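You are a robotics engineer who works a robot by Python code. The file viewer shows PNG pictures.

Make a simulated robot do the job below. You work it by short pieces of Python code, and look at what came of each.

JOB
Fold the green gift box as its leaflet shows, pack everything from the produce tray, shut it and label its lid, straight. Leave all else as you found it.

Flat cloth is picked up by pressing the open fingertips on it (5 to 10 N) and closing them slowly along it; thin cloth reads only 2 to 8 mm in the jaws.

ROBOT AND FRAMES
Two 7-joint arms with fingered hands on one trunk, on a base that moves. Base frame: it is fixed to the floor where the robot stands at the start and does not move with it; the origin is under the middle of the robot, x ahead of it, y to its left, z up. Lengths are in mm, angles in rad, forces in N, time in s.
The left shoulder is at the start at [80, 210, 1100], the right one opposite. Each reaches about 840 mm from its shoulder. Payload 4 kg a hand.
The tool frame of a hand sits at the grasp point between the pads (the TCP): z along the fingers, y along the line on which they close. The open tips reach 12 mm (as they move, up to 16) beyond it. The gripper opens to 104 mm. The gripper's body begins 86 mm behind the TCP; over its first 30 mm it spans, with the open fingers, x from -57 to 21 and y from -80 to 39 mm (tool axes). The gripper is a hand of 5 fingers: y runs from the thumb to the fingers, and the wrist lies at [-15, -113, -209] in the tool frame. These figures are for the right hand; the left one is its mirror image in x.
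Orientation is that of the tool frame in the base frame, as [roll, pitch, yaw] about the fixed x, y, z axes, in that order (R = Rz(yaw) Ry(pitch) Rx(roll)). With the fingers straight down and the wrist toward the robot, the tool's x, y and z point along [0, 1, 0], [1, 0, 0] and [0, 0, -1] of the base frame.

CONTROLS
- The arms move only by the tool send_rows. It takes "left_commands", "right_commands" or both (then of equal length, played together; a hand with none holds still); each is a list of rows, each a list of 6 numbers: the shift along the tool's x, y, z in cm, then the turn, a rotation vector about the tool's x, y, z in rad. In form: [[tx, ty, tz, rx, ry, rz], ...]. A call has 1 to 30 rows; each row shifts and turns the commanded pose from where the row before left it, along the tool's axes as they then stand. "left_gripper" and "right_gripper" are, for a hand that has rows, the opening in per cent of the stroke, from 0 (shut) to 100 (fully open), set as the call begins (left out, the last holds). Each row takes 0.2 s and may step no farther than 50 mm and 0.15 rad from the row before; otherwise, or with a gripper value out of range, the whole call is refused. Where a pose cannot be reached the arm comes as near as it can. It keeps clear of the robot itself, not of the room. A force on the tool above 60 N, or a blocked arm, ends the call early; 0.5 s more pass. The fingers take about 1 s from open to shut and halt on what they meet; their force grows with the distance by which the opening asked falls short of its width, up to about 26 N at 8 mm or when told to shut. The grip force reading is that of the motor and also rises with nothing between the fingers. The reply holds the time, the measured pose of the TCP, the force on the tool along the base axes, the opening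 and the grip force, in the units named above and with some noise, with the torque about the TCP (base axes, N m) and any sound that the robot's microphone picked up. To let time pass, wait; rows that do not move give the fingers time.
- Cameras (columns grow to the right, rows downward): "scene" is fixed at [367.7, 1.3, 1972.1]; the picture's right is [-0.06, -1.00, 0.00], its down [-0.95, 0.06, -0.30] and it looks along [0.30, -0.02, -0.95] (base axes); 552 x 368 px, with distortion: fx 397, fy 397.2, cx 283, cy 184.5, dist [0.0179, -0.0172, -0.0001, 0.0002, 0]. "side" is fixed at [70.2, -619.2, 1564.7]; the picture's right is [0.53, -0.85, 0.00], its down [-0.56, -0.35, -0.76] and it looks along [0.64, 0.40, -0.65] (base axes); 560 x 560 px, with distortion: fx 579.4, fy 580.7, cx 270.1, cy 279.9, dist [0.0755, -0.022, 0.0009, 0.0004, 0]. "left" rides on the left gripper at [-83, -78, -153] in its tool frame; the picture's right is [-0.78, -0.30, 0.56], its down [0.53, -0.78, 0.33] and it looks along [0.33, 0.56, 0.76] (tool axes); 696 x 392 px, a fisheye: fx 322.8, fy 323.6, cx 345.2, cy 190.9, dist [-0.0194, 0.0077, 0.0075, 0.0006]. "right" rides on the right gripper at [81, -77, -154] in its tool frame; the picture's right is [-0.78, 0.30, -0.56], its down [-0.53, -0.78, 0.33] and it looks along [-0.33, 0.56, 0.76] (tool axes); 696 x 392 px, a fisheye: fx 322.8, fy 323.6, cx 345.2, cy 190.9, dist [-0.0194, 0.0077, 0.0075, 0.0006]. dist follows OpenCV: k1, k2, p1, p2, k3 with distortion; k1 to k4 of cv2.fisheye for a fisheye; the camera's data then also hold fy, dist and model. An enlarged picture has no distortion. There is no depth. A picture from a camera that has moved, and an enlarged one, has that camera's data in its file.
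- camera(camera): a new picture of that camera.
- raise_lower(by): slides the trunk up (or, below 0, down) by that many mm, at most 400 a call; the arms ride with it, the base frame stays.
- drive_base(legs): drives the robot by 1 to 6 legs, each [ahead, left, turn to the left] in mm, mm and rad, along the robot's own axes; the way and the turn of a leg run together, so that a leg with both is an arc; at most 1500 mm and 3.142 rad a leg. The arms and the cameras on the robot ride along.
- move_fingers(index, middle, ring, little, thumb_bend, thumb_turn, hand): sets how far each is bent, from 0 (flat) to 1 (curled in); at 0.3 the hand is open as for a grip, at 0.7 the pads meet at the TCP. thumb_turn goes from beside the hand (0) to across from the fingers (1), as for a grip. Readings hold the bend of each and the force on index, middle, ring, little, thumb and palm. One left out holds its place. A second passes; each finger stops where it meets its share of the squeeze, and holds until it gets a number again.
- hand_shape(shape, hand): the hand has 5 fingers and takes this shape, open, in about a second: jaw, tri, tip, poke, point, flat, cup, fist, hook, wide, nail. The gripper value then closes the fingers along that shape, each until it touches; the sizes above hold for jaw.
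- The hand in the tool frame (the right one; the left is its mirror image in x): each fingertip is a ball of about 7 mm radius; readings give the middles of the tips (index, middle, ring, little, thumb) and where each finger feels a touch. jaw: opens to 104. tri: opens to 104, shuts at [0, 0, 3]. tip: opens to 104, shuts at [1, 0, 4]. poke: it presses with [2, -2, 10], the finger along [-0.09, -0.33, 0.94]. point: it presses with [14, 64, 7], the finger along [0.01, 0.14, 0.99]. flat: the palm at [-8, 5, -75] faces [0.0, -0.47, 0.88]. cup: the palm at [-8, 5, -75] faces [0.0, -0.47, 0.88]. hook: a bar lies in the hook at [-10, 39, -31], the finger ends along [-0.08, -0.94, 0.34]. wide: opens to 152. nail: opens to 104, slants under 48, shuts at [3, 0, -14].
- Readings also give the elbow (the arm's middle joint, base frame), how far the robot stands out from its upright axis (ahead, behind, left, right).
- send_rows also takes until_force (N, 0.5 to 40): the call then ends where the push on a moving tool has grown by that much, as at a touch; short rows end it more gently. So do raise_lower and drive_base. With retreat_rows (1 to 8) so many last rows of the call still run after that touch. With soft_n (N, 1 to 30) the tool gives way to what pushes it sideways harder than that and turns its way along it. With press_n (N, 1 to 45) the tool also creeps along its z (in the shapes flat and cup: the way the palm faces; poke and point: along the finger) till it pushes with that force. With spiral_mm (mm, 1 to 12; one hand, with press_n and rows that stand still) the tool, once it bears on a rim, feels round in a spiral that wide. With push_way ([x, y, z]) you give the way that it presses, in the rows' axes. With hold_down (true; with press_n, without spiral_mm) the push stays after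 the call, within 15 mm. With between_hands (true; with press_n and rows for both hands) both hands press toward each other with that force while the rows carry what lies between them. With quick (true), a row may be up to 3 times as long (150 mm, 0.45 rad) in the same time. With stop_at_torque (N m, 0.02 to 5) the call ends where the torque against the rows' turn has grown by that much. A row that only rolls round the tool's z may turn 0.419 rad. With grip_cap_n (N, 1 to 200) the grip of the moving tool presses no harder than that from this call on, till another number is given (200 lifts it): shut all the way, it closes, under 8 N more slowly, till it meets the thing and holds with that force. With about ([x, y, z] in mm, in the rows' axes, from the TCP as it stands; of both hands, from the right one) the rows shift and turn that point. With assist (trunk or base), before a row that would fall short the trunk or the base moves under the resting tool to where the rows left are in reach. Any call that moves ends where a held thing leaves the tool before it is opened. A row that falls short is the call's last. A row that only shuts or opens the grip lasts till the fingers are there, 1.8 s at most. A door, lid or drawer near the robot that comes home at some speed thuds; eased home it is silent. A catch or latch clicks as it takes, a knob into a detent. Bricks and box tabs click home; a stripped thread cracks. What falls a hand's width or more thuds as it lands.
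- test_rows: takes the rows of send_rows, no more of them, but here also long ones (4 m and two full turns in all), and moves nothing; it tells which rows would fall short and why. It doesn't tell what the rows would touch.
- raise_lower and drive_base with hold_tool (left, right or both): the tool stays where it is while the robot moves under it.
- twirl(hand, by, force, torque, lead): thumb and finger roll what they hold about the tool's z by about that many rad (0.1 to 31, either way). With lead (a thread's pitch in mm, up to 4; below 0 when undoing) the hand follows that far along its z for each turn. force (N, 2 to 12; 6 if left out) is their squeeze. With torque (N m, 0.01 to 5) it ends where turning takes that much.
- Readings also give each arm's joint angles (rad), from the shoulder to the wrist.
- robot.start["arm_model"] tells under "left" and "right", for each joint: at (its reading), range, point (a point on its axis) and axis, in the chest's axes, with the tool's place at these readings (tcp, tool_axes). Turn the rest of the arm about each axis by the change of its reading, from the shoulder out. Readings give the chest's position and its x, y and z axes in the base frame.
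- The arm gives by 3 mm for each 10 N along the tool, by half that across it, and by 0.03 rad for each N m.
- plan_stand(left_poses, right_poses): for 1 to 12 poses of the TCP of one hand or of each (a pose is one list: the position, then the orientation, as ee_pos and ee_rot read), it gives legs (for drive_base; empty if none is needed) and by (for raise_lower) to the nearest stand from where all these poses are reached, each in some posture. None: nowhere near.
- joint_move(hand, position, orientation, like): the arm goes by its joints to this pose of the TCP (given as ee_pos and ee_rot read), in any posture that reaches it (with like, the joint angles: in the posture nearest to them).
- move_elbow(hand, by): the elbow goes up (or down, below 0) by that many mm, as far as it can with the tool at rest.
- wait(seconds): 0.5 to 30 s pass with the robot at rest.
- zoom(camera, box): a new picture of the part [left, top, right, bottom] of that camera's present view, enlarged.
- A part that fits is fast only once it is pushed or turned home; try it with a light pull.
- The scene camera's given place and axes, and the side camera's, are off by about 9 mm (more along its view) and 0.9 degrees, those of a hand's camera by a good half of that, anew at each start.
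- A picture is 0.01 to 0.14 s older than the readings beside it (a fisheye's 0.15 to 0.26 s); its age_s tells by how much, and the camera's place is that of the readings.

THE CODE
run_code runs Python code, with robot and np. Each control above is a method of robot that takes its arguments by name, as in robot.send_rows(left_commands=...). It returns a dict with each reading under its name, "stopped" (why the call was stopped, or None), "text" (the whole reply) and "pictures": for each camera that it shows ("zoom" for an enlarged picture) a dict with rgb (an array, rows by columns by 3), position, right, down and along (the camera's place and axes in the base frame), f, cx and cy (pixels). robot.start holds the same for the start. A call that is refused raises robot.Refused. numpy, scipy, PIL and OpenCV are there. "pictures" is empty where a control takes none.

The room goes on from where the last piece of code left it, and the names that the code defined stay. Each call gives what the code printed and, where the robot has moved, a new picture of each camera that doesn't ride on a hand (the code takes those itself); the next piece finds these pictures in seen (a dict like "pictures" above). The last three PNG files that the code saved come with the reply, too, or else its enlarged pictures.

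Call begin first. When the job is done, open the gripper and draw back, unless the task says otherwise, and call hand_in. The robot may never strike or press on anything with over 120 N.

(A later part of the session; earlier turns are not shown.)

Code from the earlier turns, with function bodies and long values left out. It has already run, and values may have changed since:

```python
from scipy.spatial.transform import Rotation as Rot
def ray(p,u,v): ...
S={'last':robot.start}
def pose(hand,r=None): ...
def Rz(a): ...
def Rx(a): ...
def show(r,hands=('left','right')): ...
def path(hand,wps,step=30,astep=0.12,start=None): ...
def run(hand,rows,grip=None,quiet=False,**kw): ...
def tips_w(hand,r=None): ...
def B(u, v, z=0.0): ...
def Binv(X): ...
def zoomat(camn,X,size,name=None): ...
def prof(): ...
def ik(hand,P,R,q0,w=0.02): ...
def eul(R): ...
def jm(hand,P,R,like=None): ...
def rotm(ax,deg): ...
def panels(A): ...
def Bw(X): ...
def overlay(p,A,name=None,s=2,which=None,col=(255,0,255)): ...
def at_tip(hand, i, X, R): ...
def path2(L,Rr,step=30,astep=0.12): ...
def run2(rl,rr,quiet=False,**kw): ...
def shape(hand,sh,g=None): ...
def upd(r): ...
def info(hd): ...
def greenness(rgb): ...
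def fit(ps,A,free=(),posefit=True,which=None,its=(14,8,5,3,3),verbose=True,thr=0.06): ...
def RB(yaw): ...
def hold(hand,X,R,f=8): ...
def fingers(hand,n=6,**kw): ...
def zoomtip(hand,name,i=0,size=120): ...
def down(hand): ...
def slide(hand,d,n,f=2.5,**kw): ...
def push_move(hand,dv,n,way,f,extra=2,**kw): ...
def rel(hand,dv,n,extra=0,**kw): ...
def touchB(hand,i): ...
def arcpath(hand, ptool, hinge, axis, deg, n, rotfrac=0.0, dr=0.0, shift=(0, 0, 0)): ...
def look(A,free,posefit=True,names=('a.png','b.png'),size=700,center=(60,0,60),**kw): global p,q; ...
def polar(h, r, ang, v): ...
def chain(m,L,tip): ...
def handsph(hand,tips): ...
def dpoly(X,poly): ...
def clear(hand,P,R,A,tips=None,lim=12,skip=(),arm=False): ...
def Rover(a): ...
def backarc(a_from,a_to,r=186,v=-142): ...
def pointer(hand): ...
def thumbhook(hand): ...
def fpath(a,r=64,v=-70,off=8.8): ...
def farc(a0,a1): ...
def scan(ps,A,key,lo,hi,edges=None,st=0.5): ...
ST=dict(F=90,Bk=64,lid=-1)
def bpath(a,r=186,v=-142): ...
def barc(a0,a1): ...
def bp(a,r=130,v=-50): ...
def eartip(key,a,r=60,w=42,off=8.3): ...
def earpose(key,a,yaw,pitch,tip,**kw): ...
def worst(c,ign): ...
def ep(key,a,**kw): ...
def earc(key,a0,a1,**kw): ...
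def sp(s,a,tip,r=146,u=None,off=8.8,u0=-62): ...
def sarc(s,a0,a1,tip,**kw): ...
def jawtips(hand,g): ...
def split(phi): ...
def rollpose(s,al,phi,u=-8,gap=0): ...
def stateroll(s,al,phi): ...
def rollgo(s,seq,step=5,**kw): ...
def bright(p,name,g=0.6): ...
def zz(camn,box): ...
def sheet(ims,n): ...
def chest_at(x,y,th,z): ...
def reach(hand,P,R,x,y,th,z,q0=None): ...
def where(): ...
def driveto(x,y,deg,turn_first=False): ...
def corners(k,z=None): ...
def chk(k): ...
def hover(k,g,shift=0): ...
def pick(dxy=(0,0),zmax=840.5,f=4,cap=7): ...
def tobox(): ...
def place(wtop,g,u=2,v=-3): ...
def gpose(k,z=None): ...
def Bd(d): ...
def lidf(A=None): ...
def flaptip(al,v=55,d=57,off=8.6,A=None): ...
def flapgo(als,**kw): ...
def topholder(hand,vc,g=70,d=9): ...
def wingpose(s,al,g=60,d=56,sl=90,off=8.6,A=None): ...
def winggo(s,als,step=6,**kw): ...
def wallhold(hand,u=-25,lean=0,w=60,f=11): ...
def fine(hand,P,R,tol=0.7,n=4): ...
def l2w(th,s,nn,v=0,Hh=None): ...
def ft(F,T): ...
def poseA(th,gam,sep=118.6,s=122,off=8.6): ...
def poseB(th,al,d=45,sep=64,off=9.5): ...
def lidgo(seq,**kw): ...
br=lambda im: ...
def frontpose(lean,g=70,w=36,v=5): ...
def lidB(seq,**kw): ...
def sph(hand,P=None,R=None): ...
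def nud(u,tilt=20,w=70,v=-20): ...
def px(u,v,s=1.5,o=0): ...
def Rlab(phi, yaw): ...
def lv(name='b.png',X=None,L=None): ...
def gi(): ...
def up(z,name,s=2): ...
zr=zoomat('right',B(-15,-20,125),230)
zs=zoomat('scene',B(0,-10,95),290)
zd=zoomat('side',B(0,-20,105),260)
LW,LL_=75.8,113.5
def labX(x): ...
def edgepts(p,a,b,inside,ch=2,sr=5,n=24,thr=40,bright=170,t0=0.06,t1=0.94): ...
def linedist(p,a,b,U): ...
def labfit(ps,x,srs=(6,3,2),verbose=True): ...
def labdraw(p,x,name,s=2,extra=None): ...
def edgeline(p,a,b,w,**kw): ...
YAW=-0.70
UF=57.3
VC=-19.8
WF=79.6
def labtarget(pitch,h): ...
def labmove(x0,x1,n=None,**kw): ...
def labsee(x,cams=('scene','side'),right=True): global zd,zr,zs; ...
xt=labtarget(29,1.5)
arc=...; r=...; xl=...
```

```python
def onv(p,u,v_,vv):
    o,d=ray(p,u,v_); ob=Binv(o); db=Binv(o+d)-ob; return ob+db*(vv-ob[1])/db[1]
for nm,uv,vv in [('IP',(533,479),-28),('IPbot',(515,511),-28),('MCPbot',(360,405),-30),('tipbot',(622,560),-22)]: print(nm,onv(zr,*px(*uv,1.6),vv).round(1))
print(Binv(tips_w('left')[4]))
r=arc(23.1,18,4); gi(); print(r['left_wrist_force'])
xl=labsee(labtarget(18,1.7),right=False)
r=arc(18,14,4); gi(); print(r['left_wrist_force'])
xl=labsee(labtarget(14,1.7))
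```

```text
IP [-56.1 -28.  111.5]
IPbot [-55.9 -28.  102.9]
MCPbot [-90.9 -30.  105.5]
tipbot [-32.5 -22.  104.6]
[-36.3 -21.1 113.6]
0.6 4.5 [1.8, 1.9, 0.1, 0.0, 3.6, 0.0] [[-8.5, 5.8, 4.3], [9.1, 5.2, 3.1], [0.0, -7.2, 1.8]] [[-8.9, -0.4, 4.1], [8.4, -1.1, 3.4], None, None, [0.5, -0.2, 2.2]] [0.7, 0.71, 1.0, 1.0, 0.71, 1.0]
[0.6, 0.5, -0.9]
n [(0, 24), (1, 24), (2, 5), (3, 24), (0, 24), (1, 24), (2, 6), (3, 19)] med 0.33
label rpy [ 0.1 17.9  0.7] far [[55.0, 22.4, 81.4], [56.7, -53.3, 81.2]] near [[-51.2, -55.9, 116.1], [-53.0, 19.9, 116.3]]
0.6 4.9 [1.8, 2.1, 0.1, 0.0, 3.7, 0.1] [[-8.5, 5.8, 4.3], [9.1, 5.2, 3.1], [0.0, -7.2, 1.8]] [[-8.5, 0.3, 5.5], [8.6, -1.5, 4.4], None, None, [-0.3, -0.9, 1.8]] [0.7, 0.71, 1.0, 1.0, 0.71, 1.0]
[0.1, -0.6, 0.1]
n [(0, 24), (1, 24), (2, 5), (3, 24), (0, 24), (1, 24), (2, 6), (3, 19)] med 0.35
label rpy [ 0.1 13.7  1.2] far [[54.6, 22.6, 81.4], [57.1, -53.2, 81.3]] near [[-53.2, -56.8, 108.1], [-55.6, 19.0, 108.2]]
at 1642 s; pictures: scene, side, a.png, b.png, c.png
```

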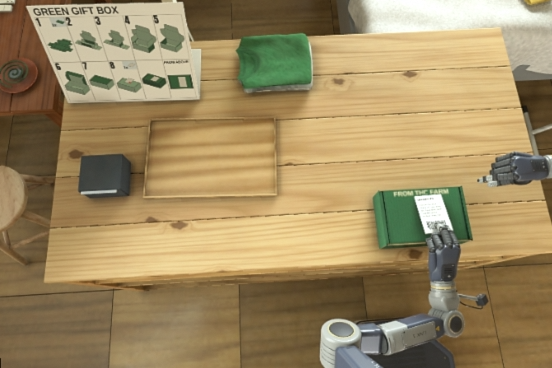

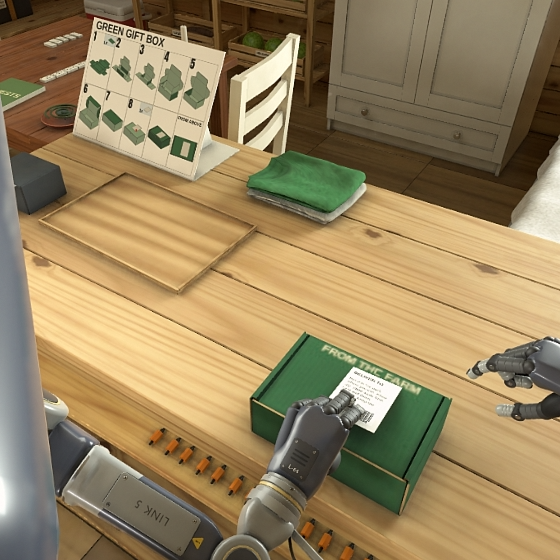

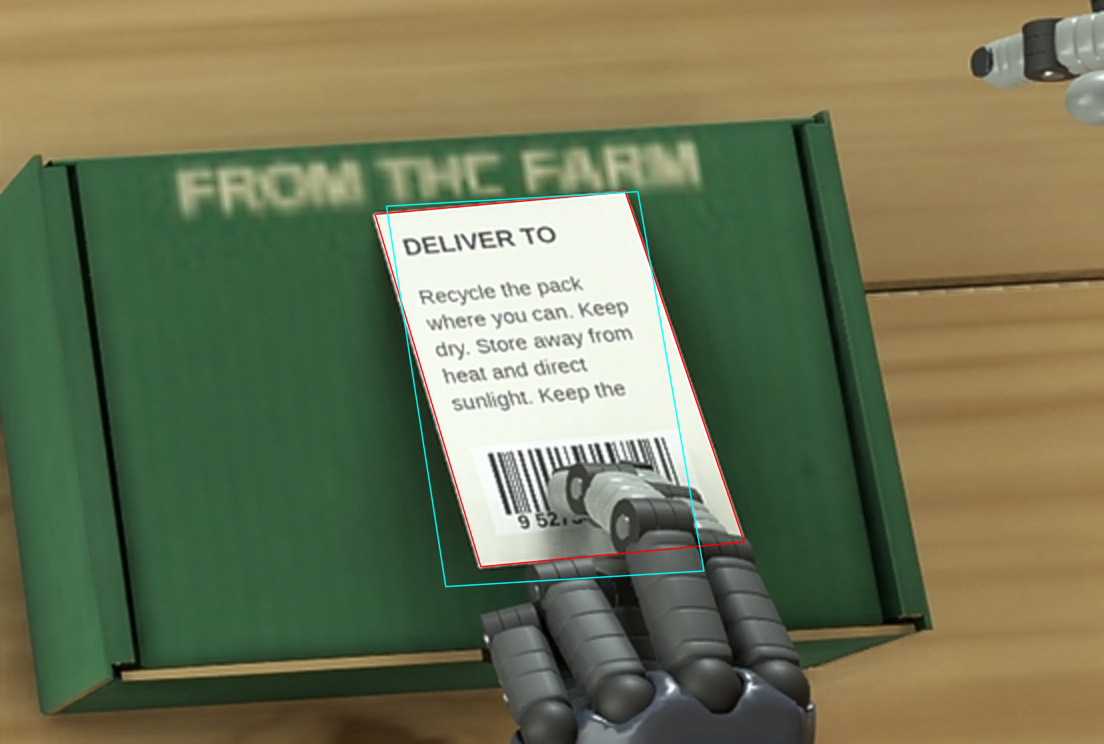

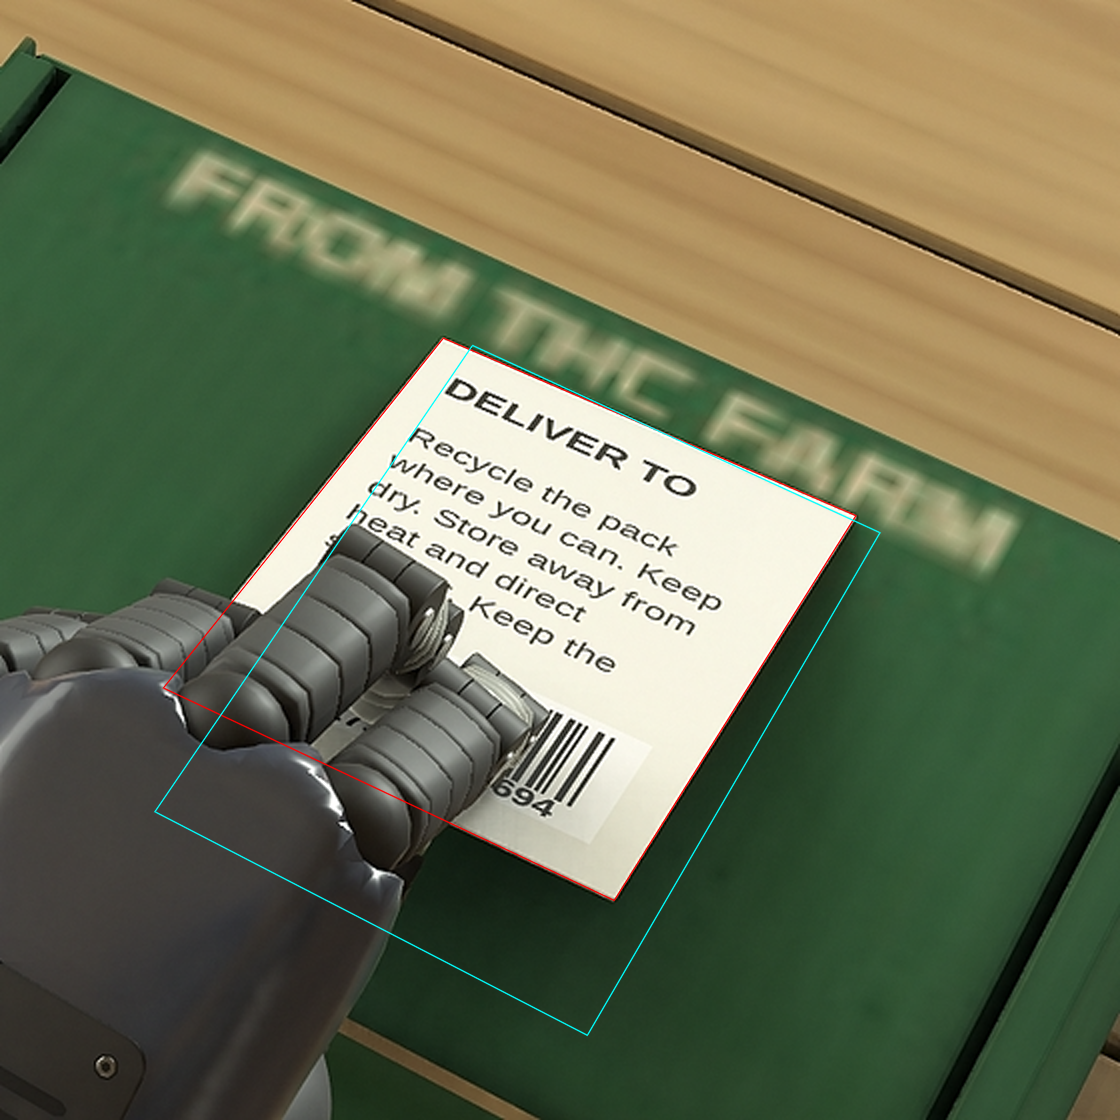

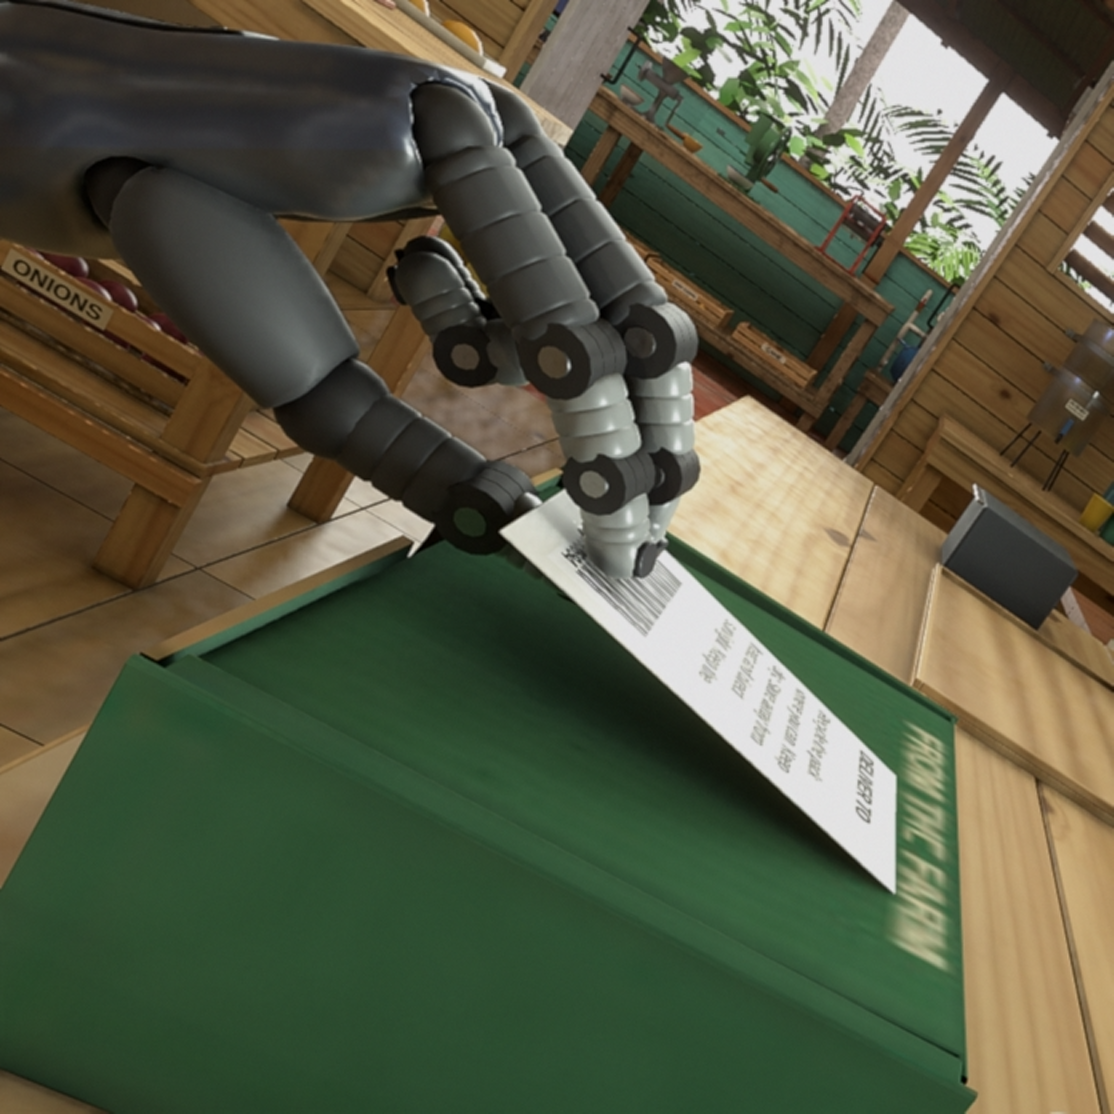

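```python
r=arc(13.7,12,2); gi()
xl=labsee(labtarget(12,1.7),right=False)
def labsteer(x):
    far=labX(x)[:2].mean(0); tgt=B(UF,VC,0); tgt[2]=far[2]; dR=Rz(YAW-x[5]); P,R=pose('left')
    rows=path('left',[(tgt+dR@(P-far),dR@R)],step=1.5,astep=0.008)+[[0]*6]*2
    return run('left',rows,quiet=True)
for k in range(3):
    r=labsteer(xl); gi(); print(r['left_wrist_force'])
    xl=labsee(labtarget(xl[4],1.7),right=True)
    far=Binv(labX(xl)[:2].mean(0))
    if abs(xl[5]-YAW)<0.2 and abs(far[1]-VC)<0.8 and abs(far[0]-UF)<1: break
```

```text
0.6 4.9 [1.7, 2.1, 0.1, 0.0, 3.7, 0.0] [[-8.5, 5.8, 4.3], [9.1, 5.2, 3.1], [0.0, -7.2, 1.8]] [[-9.6, -0.4, 5.0], [8.4, -0.2, 4.1], None, None, [0.8, -1.2, 0.2]] [0.7, 0.71, 1.0, 1.0, 0.71, 1.0]
n [(0, 24), (1, 24), (2, 5), (3, 24), (0, 24), (1, 24), (2, 5), (3, 19)] med 0.37
label rpy [ 0.1 12.8  1. ] far [[54.7, 22.8, 81.4], [56.9, -53.0, 81.3]] near [[-53.8, -56.1, 106.4], [-55.9, 19.6, 106.6]]
0.6 5.4 [2.0, 2.0, 0.1, 0.0, 3.9, 0.1] [[-8.5, 5.8, 4.3], [9.1, 5.2, 3.1], [0.0, -7.2, 1.8]] [[-9.7, -0.2, 5.4], [8.1, -0.2, 4.7], None, None, [0.2, -1.3, 1.2]] [0.7, 0.71, 1.0, 1.0, 0.71, 1.0]
[-0.9, -0.1, -0.5]
n [(0, 24), (1, 24), (2, 5), (3, 24), (0, 24), (1, 24), (2, 5), (3, 19)] med 0.35
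label rpy [ 0.4 13.   0.7] far [[55.9, 20.4, 81.8], [57.6, -55.4, 81.3]] near [[-53.0, -58.0, 106.8], [-54.7, 17.8, 107.3]]
0.6 5.1 [2.0, 2.0, 0.0, 0.0, 3.7, 0.1] [[-8.5, 5.8, 4.3], [9.1, 5.2, 3.1], [0.0, -7.2, 1.8]] [[-8.6, -0.4, 5.1], [8.4, -0.5, 3.7], None, None, [0.7, -1.3, 1.3]] [0.7, 0.71, 1.0, 1.0, 0.71, 1.0]
[0.1, 0.2, 0.0]
n [(0, 24), (1, 24), (2, 5), (3, 24), (0, 24), (1, 24), (2, 5), (3, 19)] med 0.36
label rpy [ 0.4 13.  -1.1] far [[57.9, 17.6, 81.8], [57.2, -58.2, 81.3]] near [[-53.4, -57.3, 106.8], [-52.7, 18.5, 107.3]]
0.7 4.9 [2.0, 2.0, 0.1, 0.0, 3.8, 0.0] [[-8.5, 5.8, 4.3], [9.1, 5.2, 3.1], [0.0, -7.2, 1.8]] [[-10.0, -1.0, 4.9], [7.9, -0.8, 3.4], None, None, [-0.1, -0.9, 1.0]] [0.7, 0.71, 1.0, 1.0, 0.71, 1.0]
[0.6, -0.2, 0.2]
n [(0, 24), (1, 24), (2, 5), (3, 24), (0, 24), (1, 24), (2, 5), (3, 19)] med 0.35
label rpy [ 0.1 13.3 -0.8] far [[57.5, 17.6, 81.5], [57.2, -58.2, 81.3]] near [[-53.2, -57.9, 107.4], [-53.0, 17.9, 107.6]]
at 1648 s; pictures: scene, side, a.png, b.png, c.png
```

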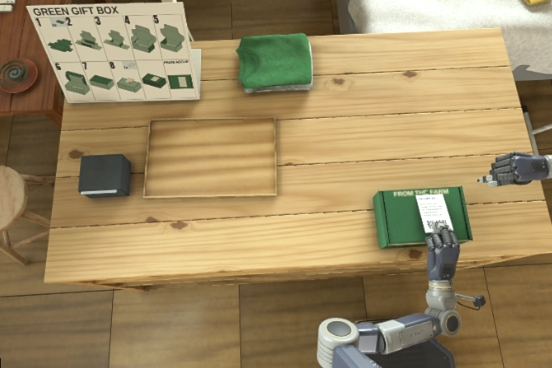

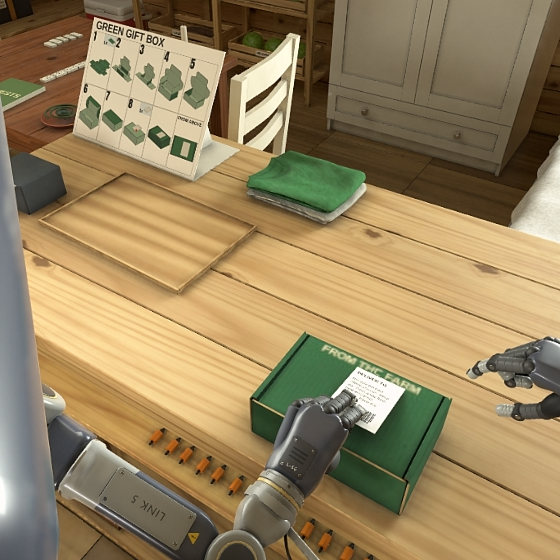

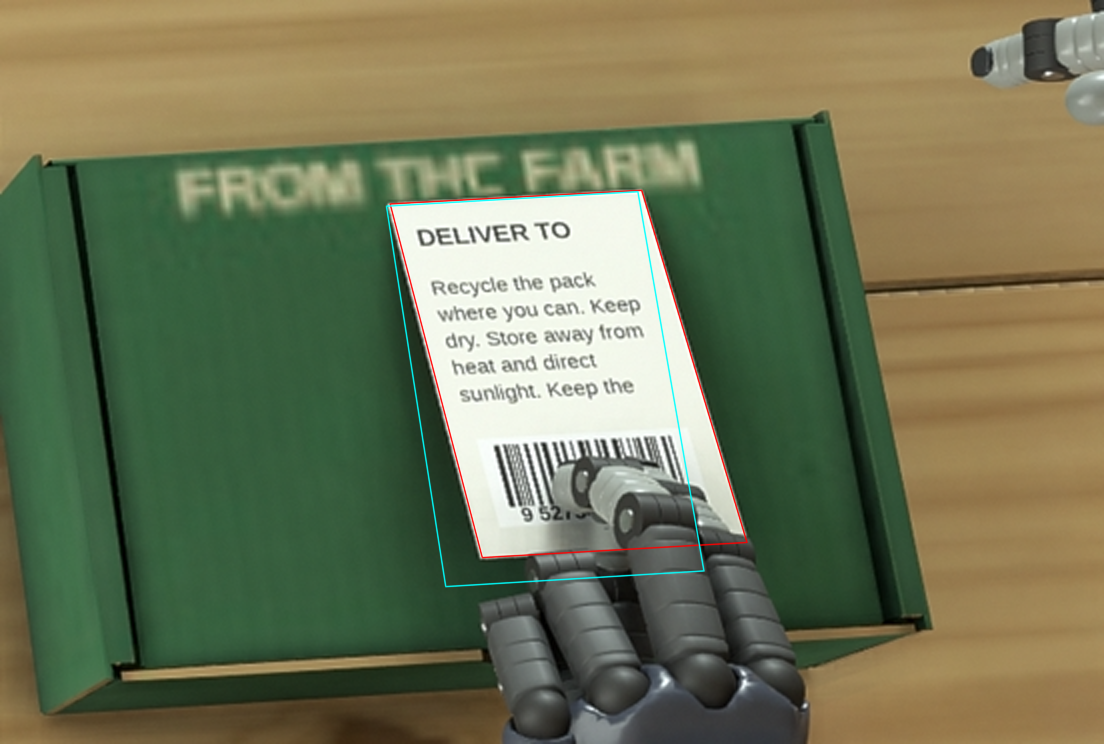

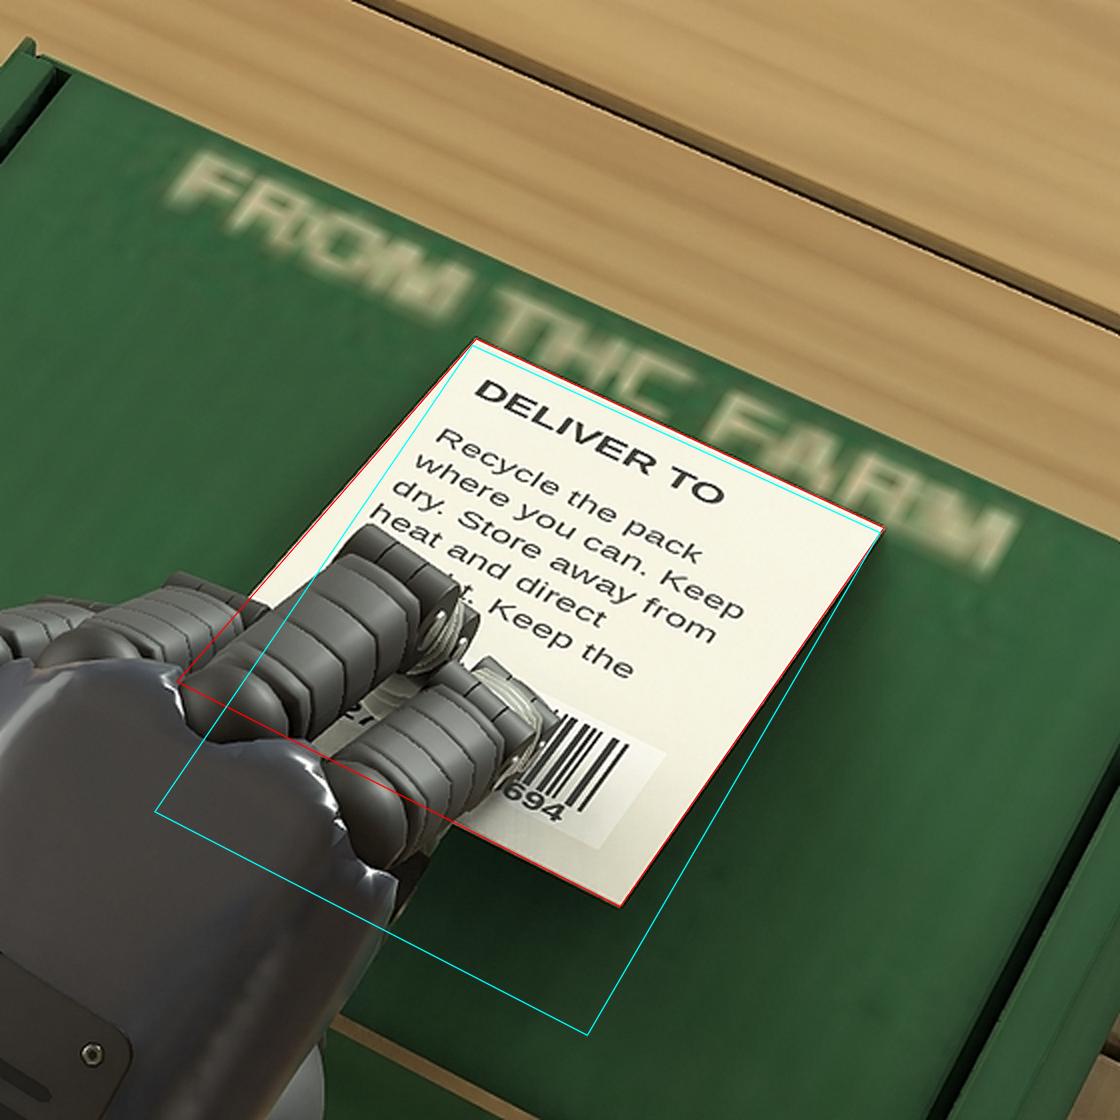

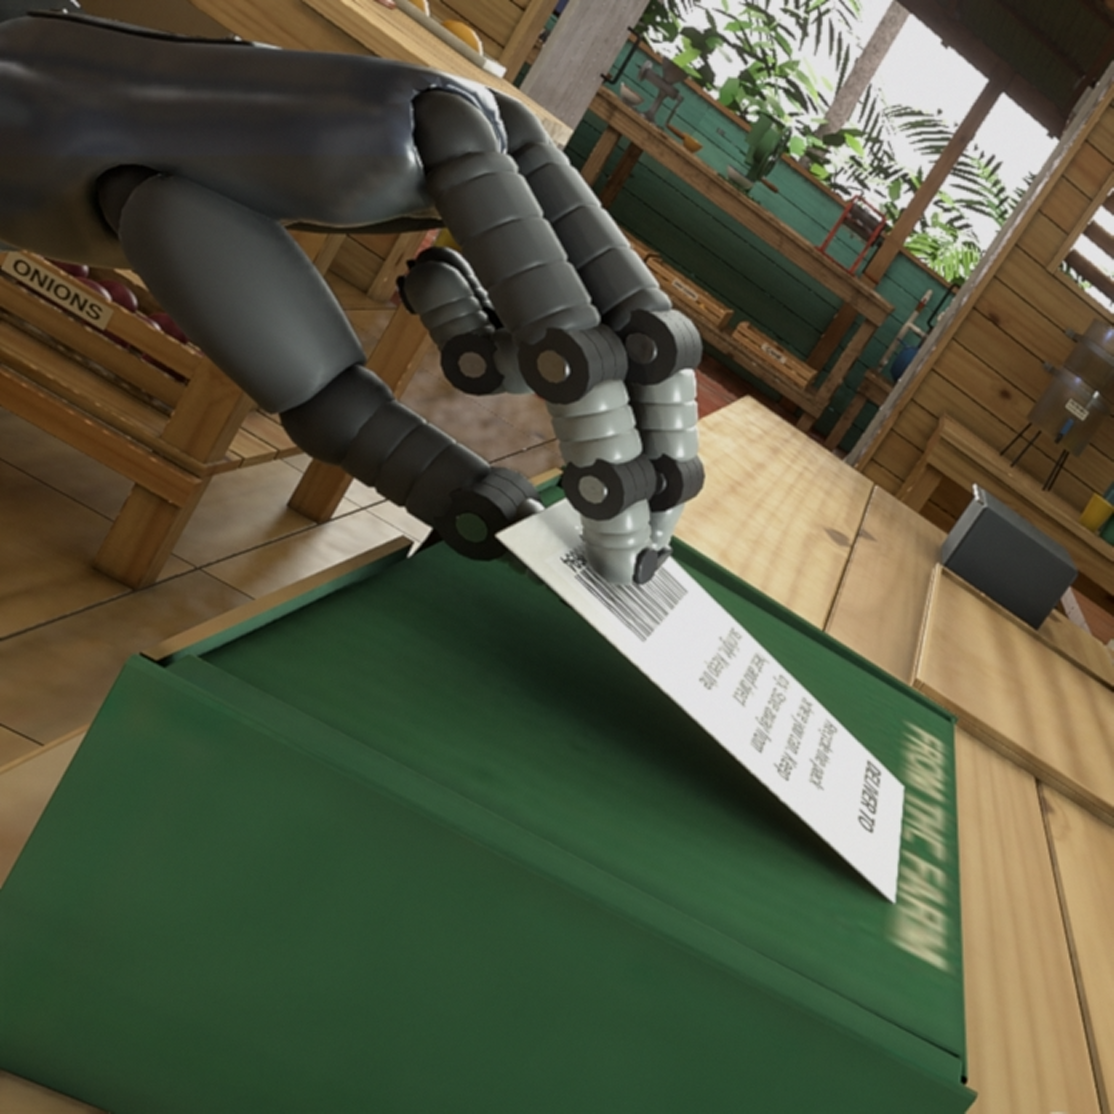

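```python
run('right',[[0]*6]*6,grip=33,quiet=True); print(S['last']['right_fingertips'])
RP=RB(90); PP=B(50.5,VC,90.2+3.3)
wps=[(B(70,-130,160),Rx(25)@RP),(PP+[4,-20,45],RP),(PP+[0,0,10],RP)]
Nl,Xl,rl=sph('left')
for P,R in wps+[(PP,RP)]:
    Nr,Xr,rr=sph('right',P,R); D=np.linalg.norm(Xr[:,None]-Xl[None],axis=2)-rr[:,None]-rl[None]; i,j=np.unravel_index(D.argmin(),D.shape); print(round(D.min()),Nr[i],Nl[j],clear('right',P,R,ST,lim=10))
rows=path('right',wps,step=12,astep=0.06); t=robot.test_rows(right_commands=rows+[[0,0,1.5,0,0,0]])['text']; print(t[:100]); assert t.startswith('every')
run('right',rows); print(fine('right',PP+[0,0,10],RP)); print(Binv(tips_w('right')[[0,4]]).round(1)); gi(); print(S['last']['chest position'])
xl=labsee(xl,right=True)
```

```text
[[0.2, 23.6, 4.1], [-9.2, -3.8, -47.4], [-24.6, -6.8, -55.3], [-36.5, -8.4, -61.8], [0.7, -25.3, 2.8]]
128 index3 index3 {}
77 index3 middle2 {}
68 thumb2 index3 {}
67 thumb2 index3 {'index3-lid': 2, 'thumb3-lid': 3}
every row is in reach
right fingertips at the last pose, as now bent (base frame): [[622.0, -436.0, 
r pos [622.6, -460.6, 924.1] rot [3.141, -0.002, 3.134] F [-0.5, 0.4, 0.0] w 34.3 ff [0.0, 0.1, 0.1, 0.1, 0.1, 0.0]
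[-0.2 -0.5 -0.2]
[[ 50.2   3.2  99.2]
 [ 49.6 -45.7 100.5]]
0.0 5.6 [2.3, 1.6, 0.0, 0.0, 3.9, 0.0] [[-8.5, 5.8, 4.3], [8.9, 4.7, 3.5], [0.2, -7.0, 2.8]] [[-9.1, 1.2, 4.5], [9.0, -0.3, 4.4], None, None, [0.2, -1.3, 2.2]] [0.7, 0.7, 1.0, 1.0, 0.7, 1.0]
[24.4, -462.8, 1227.7]
n [(0, 4), (1, 23), (2, 7), (3, 24), (0, 17), (1, 24), (3, 20)] med 0.22
label rpy [ 1.2 13.2 -1.7] far [[59.0, 16.4, 83.1], [57.2, -59.3, 81.5]] near [[-53.3, -57.3, 107.4], [-51.5, 18.5, 109.0]]
at 1657 s; pictures: scene, side, a.png, b.png, c.png
```

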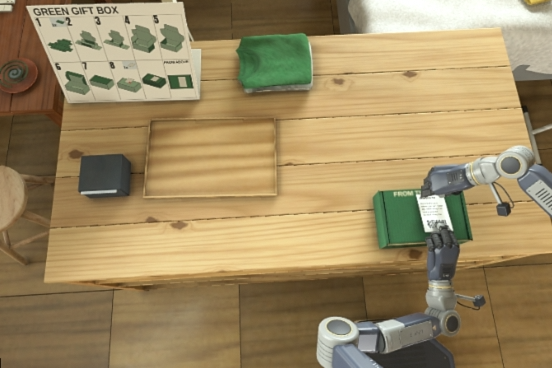

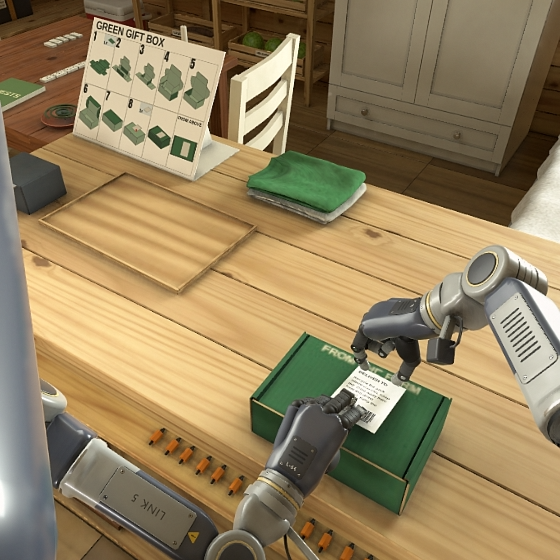

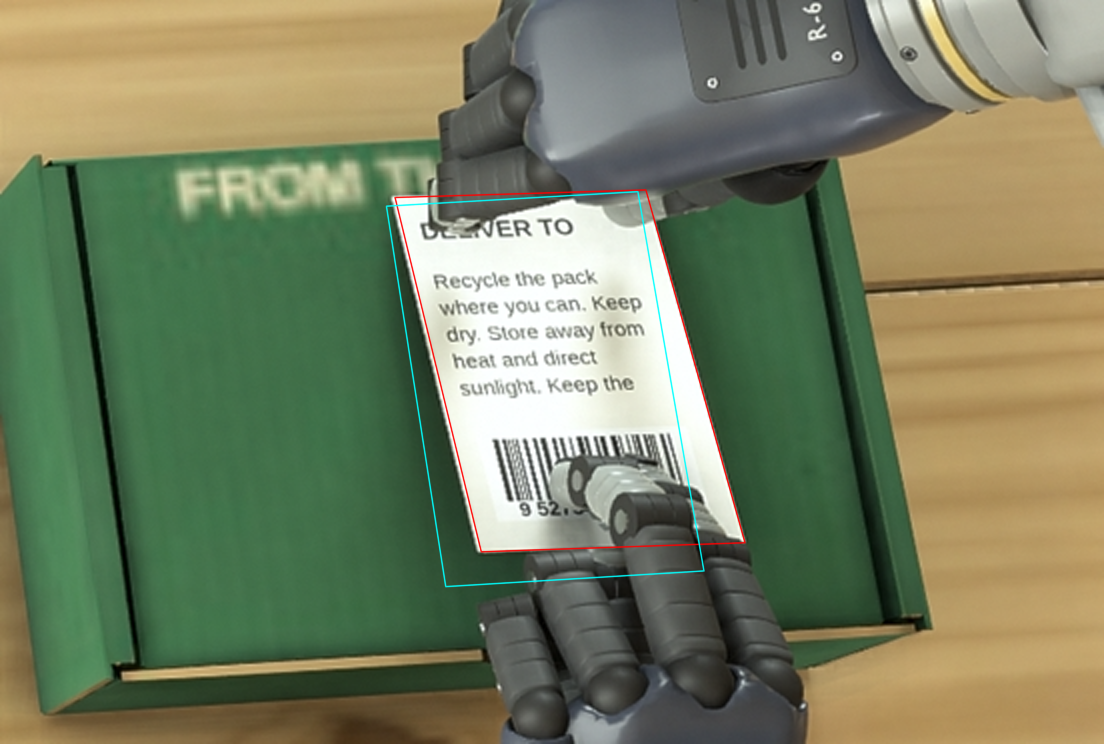

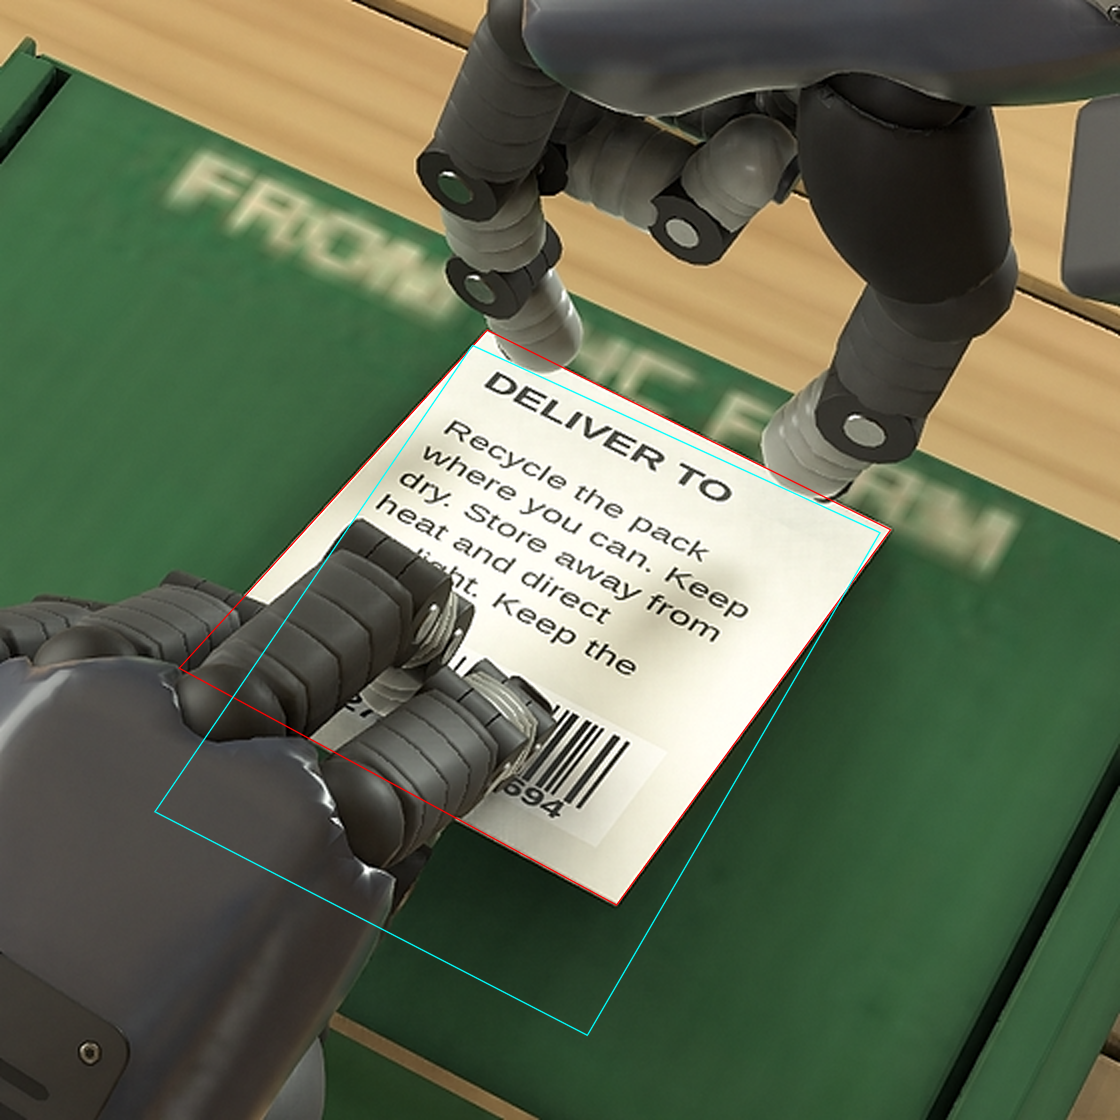

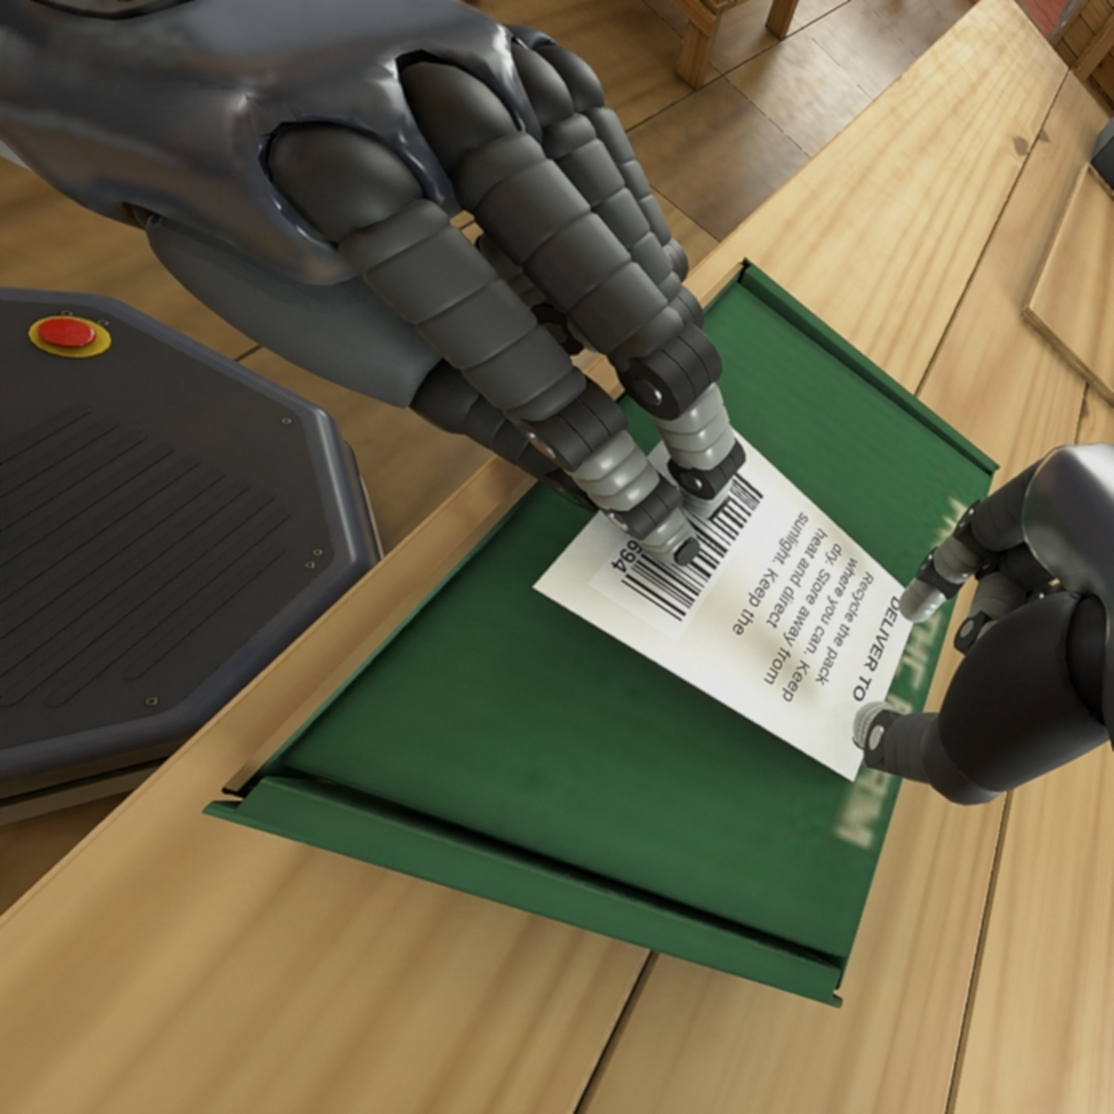

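```python
rel('right',[-1,0,-5.5],3,extra=1); print(Binv(tips_w('right')[[0,4]]).round(1),S['last']['right_finger forces'])
def steer2(x):
    far=labX(x)[:2].mean(0); tgt=B(UF,VC,0); tgt[2]=far[2]-abs(np.radians(x[3]))*LW/2*0.8
    Ra=Rot.from_euler('xyz',x[3:],degrees=True).as_matrix(); Rt=Rot.from_euler('xyz',[x[3]*0.2,x[4],YAW],degrees=True).as_matrix(); dR=Rt@Ra.T; P,R=pose('left')
    rows=path('left',[(tgt+dR@(P-far),dR@R)],step=1.5,astep=0.008)+[[0]*6]*2
    return run('left',rows,quiet=True)
for k in range(4):
    xl=labsee(xl,right=False); far=Binv(labX(xl)[:2].mean(0))
    if abs(xl[5]-YAW)<0.25 and abs(far[1]-VC)<1.2 and abs(far[0]-UF)<1.2 and abs(xl[3])<0.6: print('ok'); break
    r=steer2(xl); gi()
```

```text
[[ 48.1   3.4  93.5]
 [ 47.5 -45.5  94.8]] [0.2, 0.0, 0.0, 0.0, 0.1, 0.0]
n [(1, 22), (2, 5), (3, 24), (0, 13), (1, 24), (3, 20)] med 0.18
label rpy [ 1.  13.2 -1.8] far [[58.8, 16.6, 82.8], [57.0, -59.2, 81.5]] near [[-53.5, -57.0, 107.4], [-51.7, 18.8, 108.7]]
0.0 5.6 [2.1, 1.6, 0.0, 0.1, 3.6, 0.1] [[-8.5, 5.8, 4.3], [8.9, 4.7, 3.5], [0.9, -7.0, 2.8]] [[-9.2, 0.6, 5.3], [8.4, -0.6, 5.2], None, None, [1.2, -1.4, 2.4]] [0.7, 0.7, 1.0, 1.0, 0.7, 1.0]
n [(1, 22), (2, 6), (3, 24), (0, 13), (1, 24), (3, 20)] med 0.18
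label rpy [ 1.  12.7 -0.8] far [[58.1, 16.6, 82.9], [57.6, -59.2, 81.6]] near [[-53.1, -58.9, 106.5], [-52.6, 16.9, 107.7]]
0.0 5.2 [2.1, 1.5, 0.0, 0.1, 3.7, 0.1] [[-8.5, 5.8, 4.3], [8.9, 4.7, 3.5], [0.9, -7.0, 2.8]] [[-9.4, -0.9, 5.6], [9.3, 0.2, 5.3], None, None, [1.7, -0.5, 2.3]] [0.7, 0.7, 1.0, 1.0, 0.7, 1.0]
n [(1, 22), (2, 5), (3, 24), (0, 13), (1, 24), (3, 20)] med 0.2
label rpy [ 0.5 12.2 -1.3] far [[57.7, 18.0, 82.2], [56.7, -57.8, 81.5]] near [[-54.2, -56.5, 105.5], [-53.2, 19.3, 106.1]]
0.0 5.4 [2.2, 1.8, 0.1, 0.0, 3.7, 0.0] [[-8.5, 5.8, 4.3], [8.9, 4.7, 3.5], [0.4, -6.7, 2.4]] [[-8.4, -0.3, 5.0], [8.8, 0.0, 5.3], None, None, [0.4, -1.2, 1.5]] [0.7, 0.7, 1.0, 1.0, 0.7, 1.0]
n [(1, 22), (2, 6), (3, 24), (0, 13), (1, 24), (2, 4), (3, 20)] med 0.19
label rpy [ 0.5 11.8 -0.5] far [[57.0, 18.1, 82.2], [57.1, -57.7, 81.6]] near [[-54.0, -57.9, 104.8], [-54.1, 17.9, 105.4]]
ok
at 1664 s; pictures: scene, side, a.png, b.png
```

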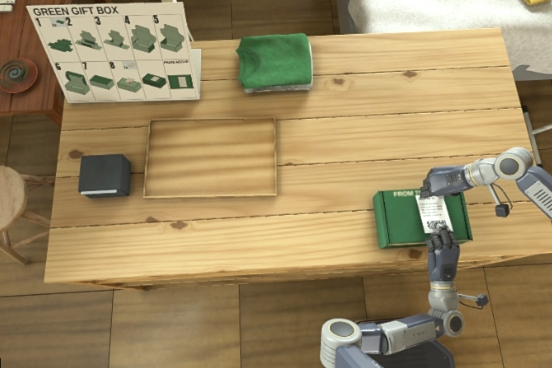

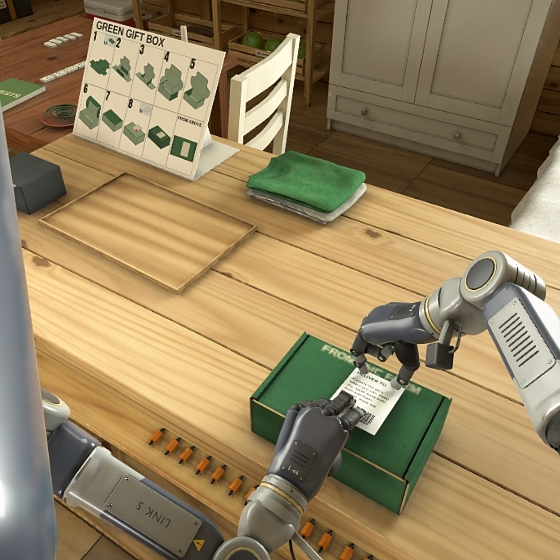

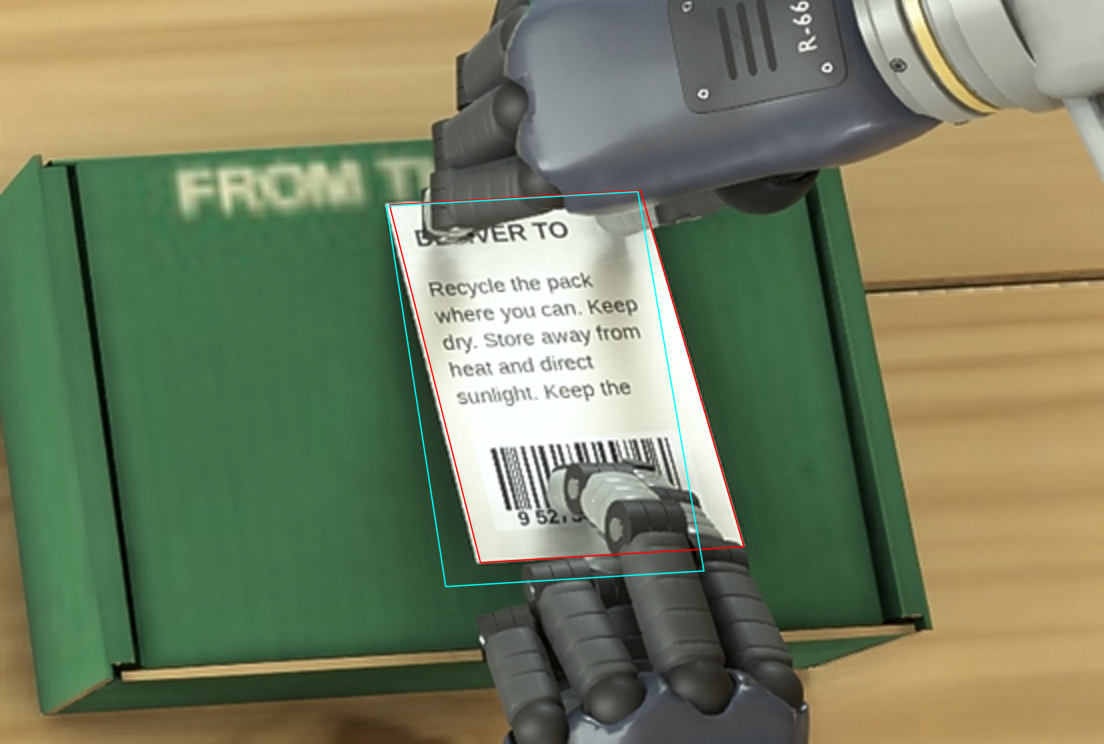

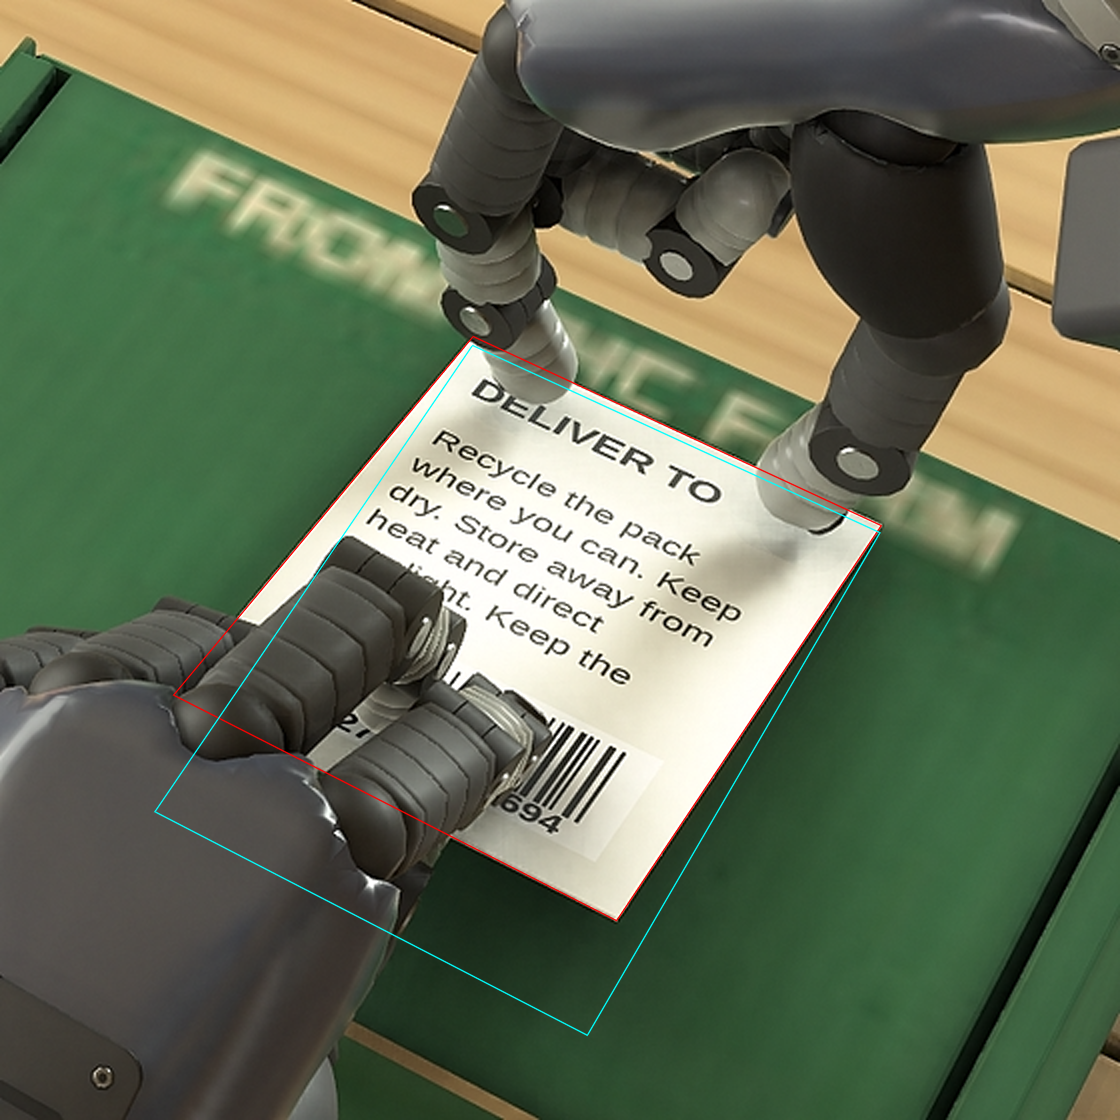

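```python
run('right',[[0,0,0,-0.018,0,0],[0]*6],quiet=True)
for k in range(10):
    r=rel('right',[0,0,-1],1,extra=1); ff=r['right_finger forces']; print(ff,Binv(tips_w('right')[[0,4]]).round(1).tolist(),r['right_wrist_force'])
    if ff[0]+ff[4]>2.5: break
gi(); xl=labsee(xl,right=False)
```

```text
[0.0, 0.0, 0.0, 0.0, 0.1, 0.0] [[50.4, 3.3, 91.9], [49.8, -45.6, 92.5]] [-0.2, 0.2, 1.1]
[0.0, 0.0, 0.0, 0.0, 1.6, 0.1] [[48.7, 4.5, 91.9], [48.2, -44.5, 92.6]] [-0.6, -0.2, 2.6]
[0.0, 0.0, 0.1, 0.0, 4.8, 0.0] [[48.2, 4.8, 92.4], [47.7, -44.1, 93.1]] [-0.2, 0.3, 5.2]
0.0 4.5 [1.9, 1.7, 0.0, 0.1, 3.9, 0.0] [[-8.5, 5.8, 4.3], [8.9, 4.7, 3.5], [0.4, -6.7, 2.4]] [[-9.2, 0.3, 4.7], [8.4, 0.2, 4.9], None, None, [0.5, -1.1, 2.6]] [0.7, 0.7, 1.0, 1.0, 0.7, 1.0]
n [(1, 22), (2, 6), (3, 24), (0, 13), (1, 24), (3, 20)] med 0.21
label rpy [ 0.5 11.7 -0.5] far [[57.0, 18.1, 82.1], [57.0, -57.7, 81.5]] near [[-54.1, -57.9, 104.5], [-54.2, 17.9, 105.1]]
at 1667 s; pictures: scene, side, a.png, b.png
```

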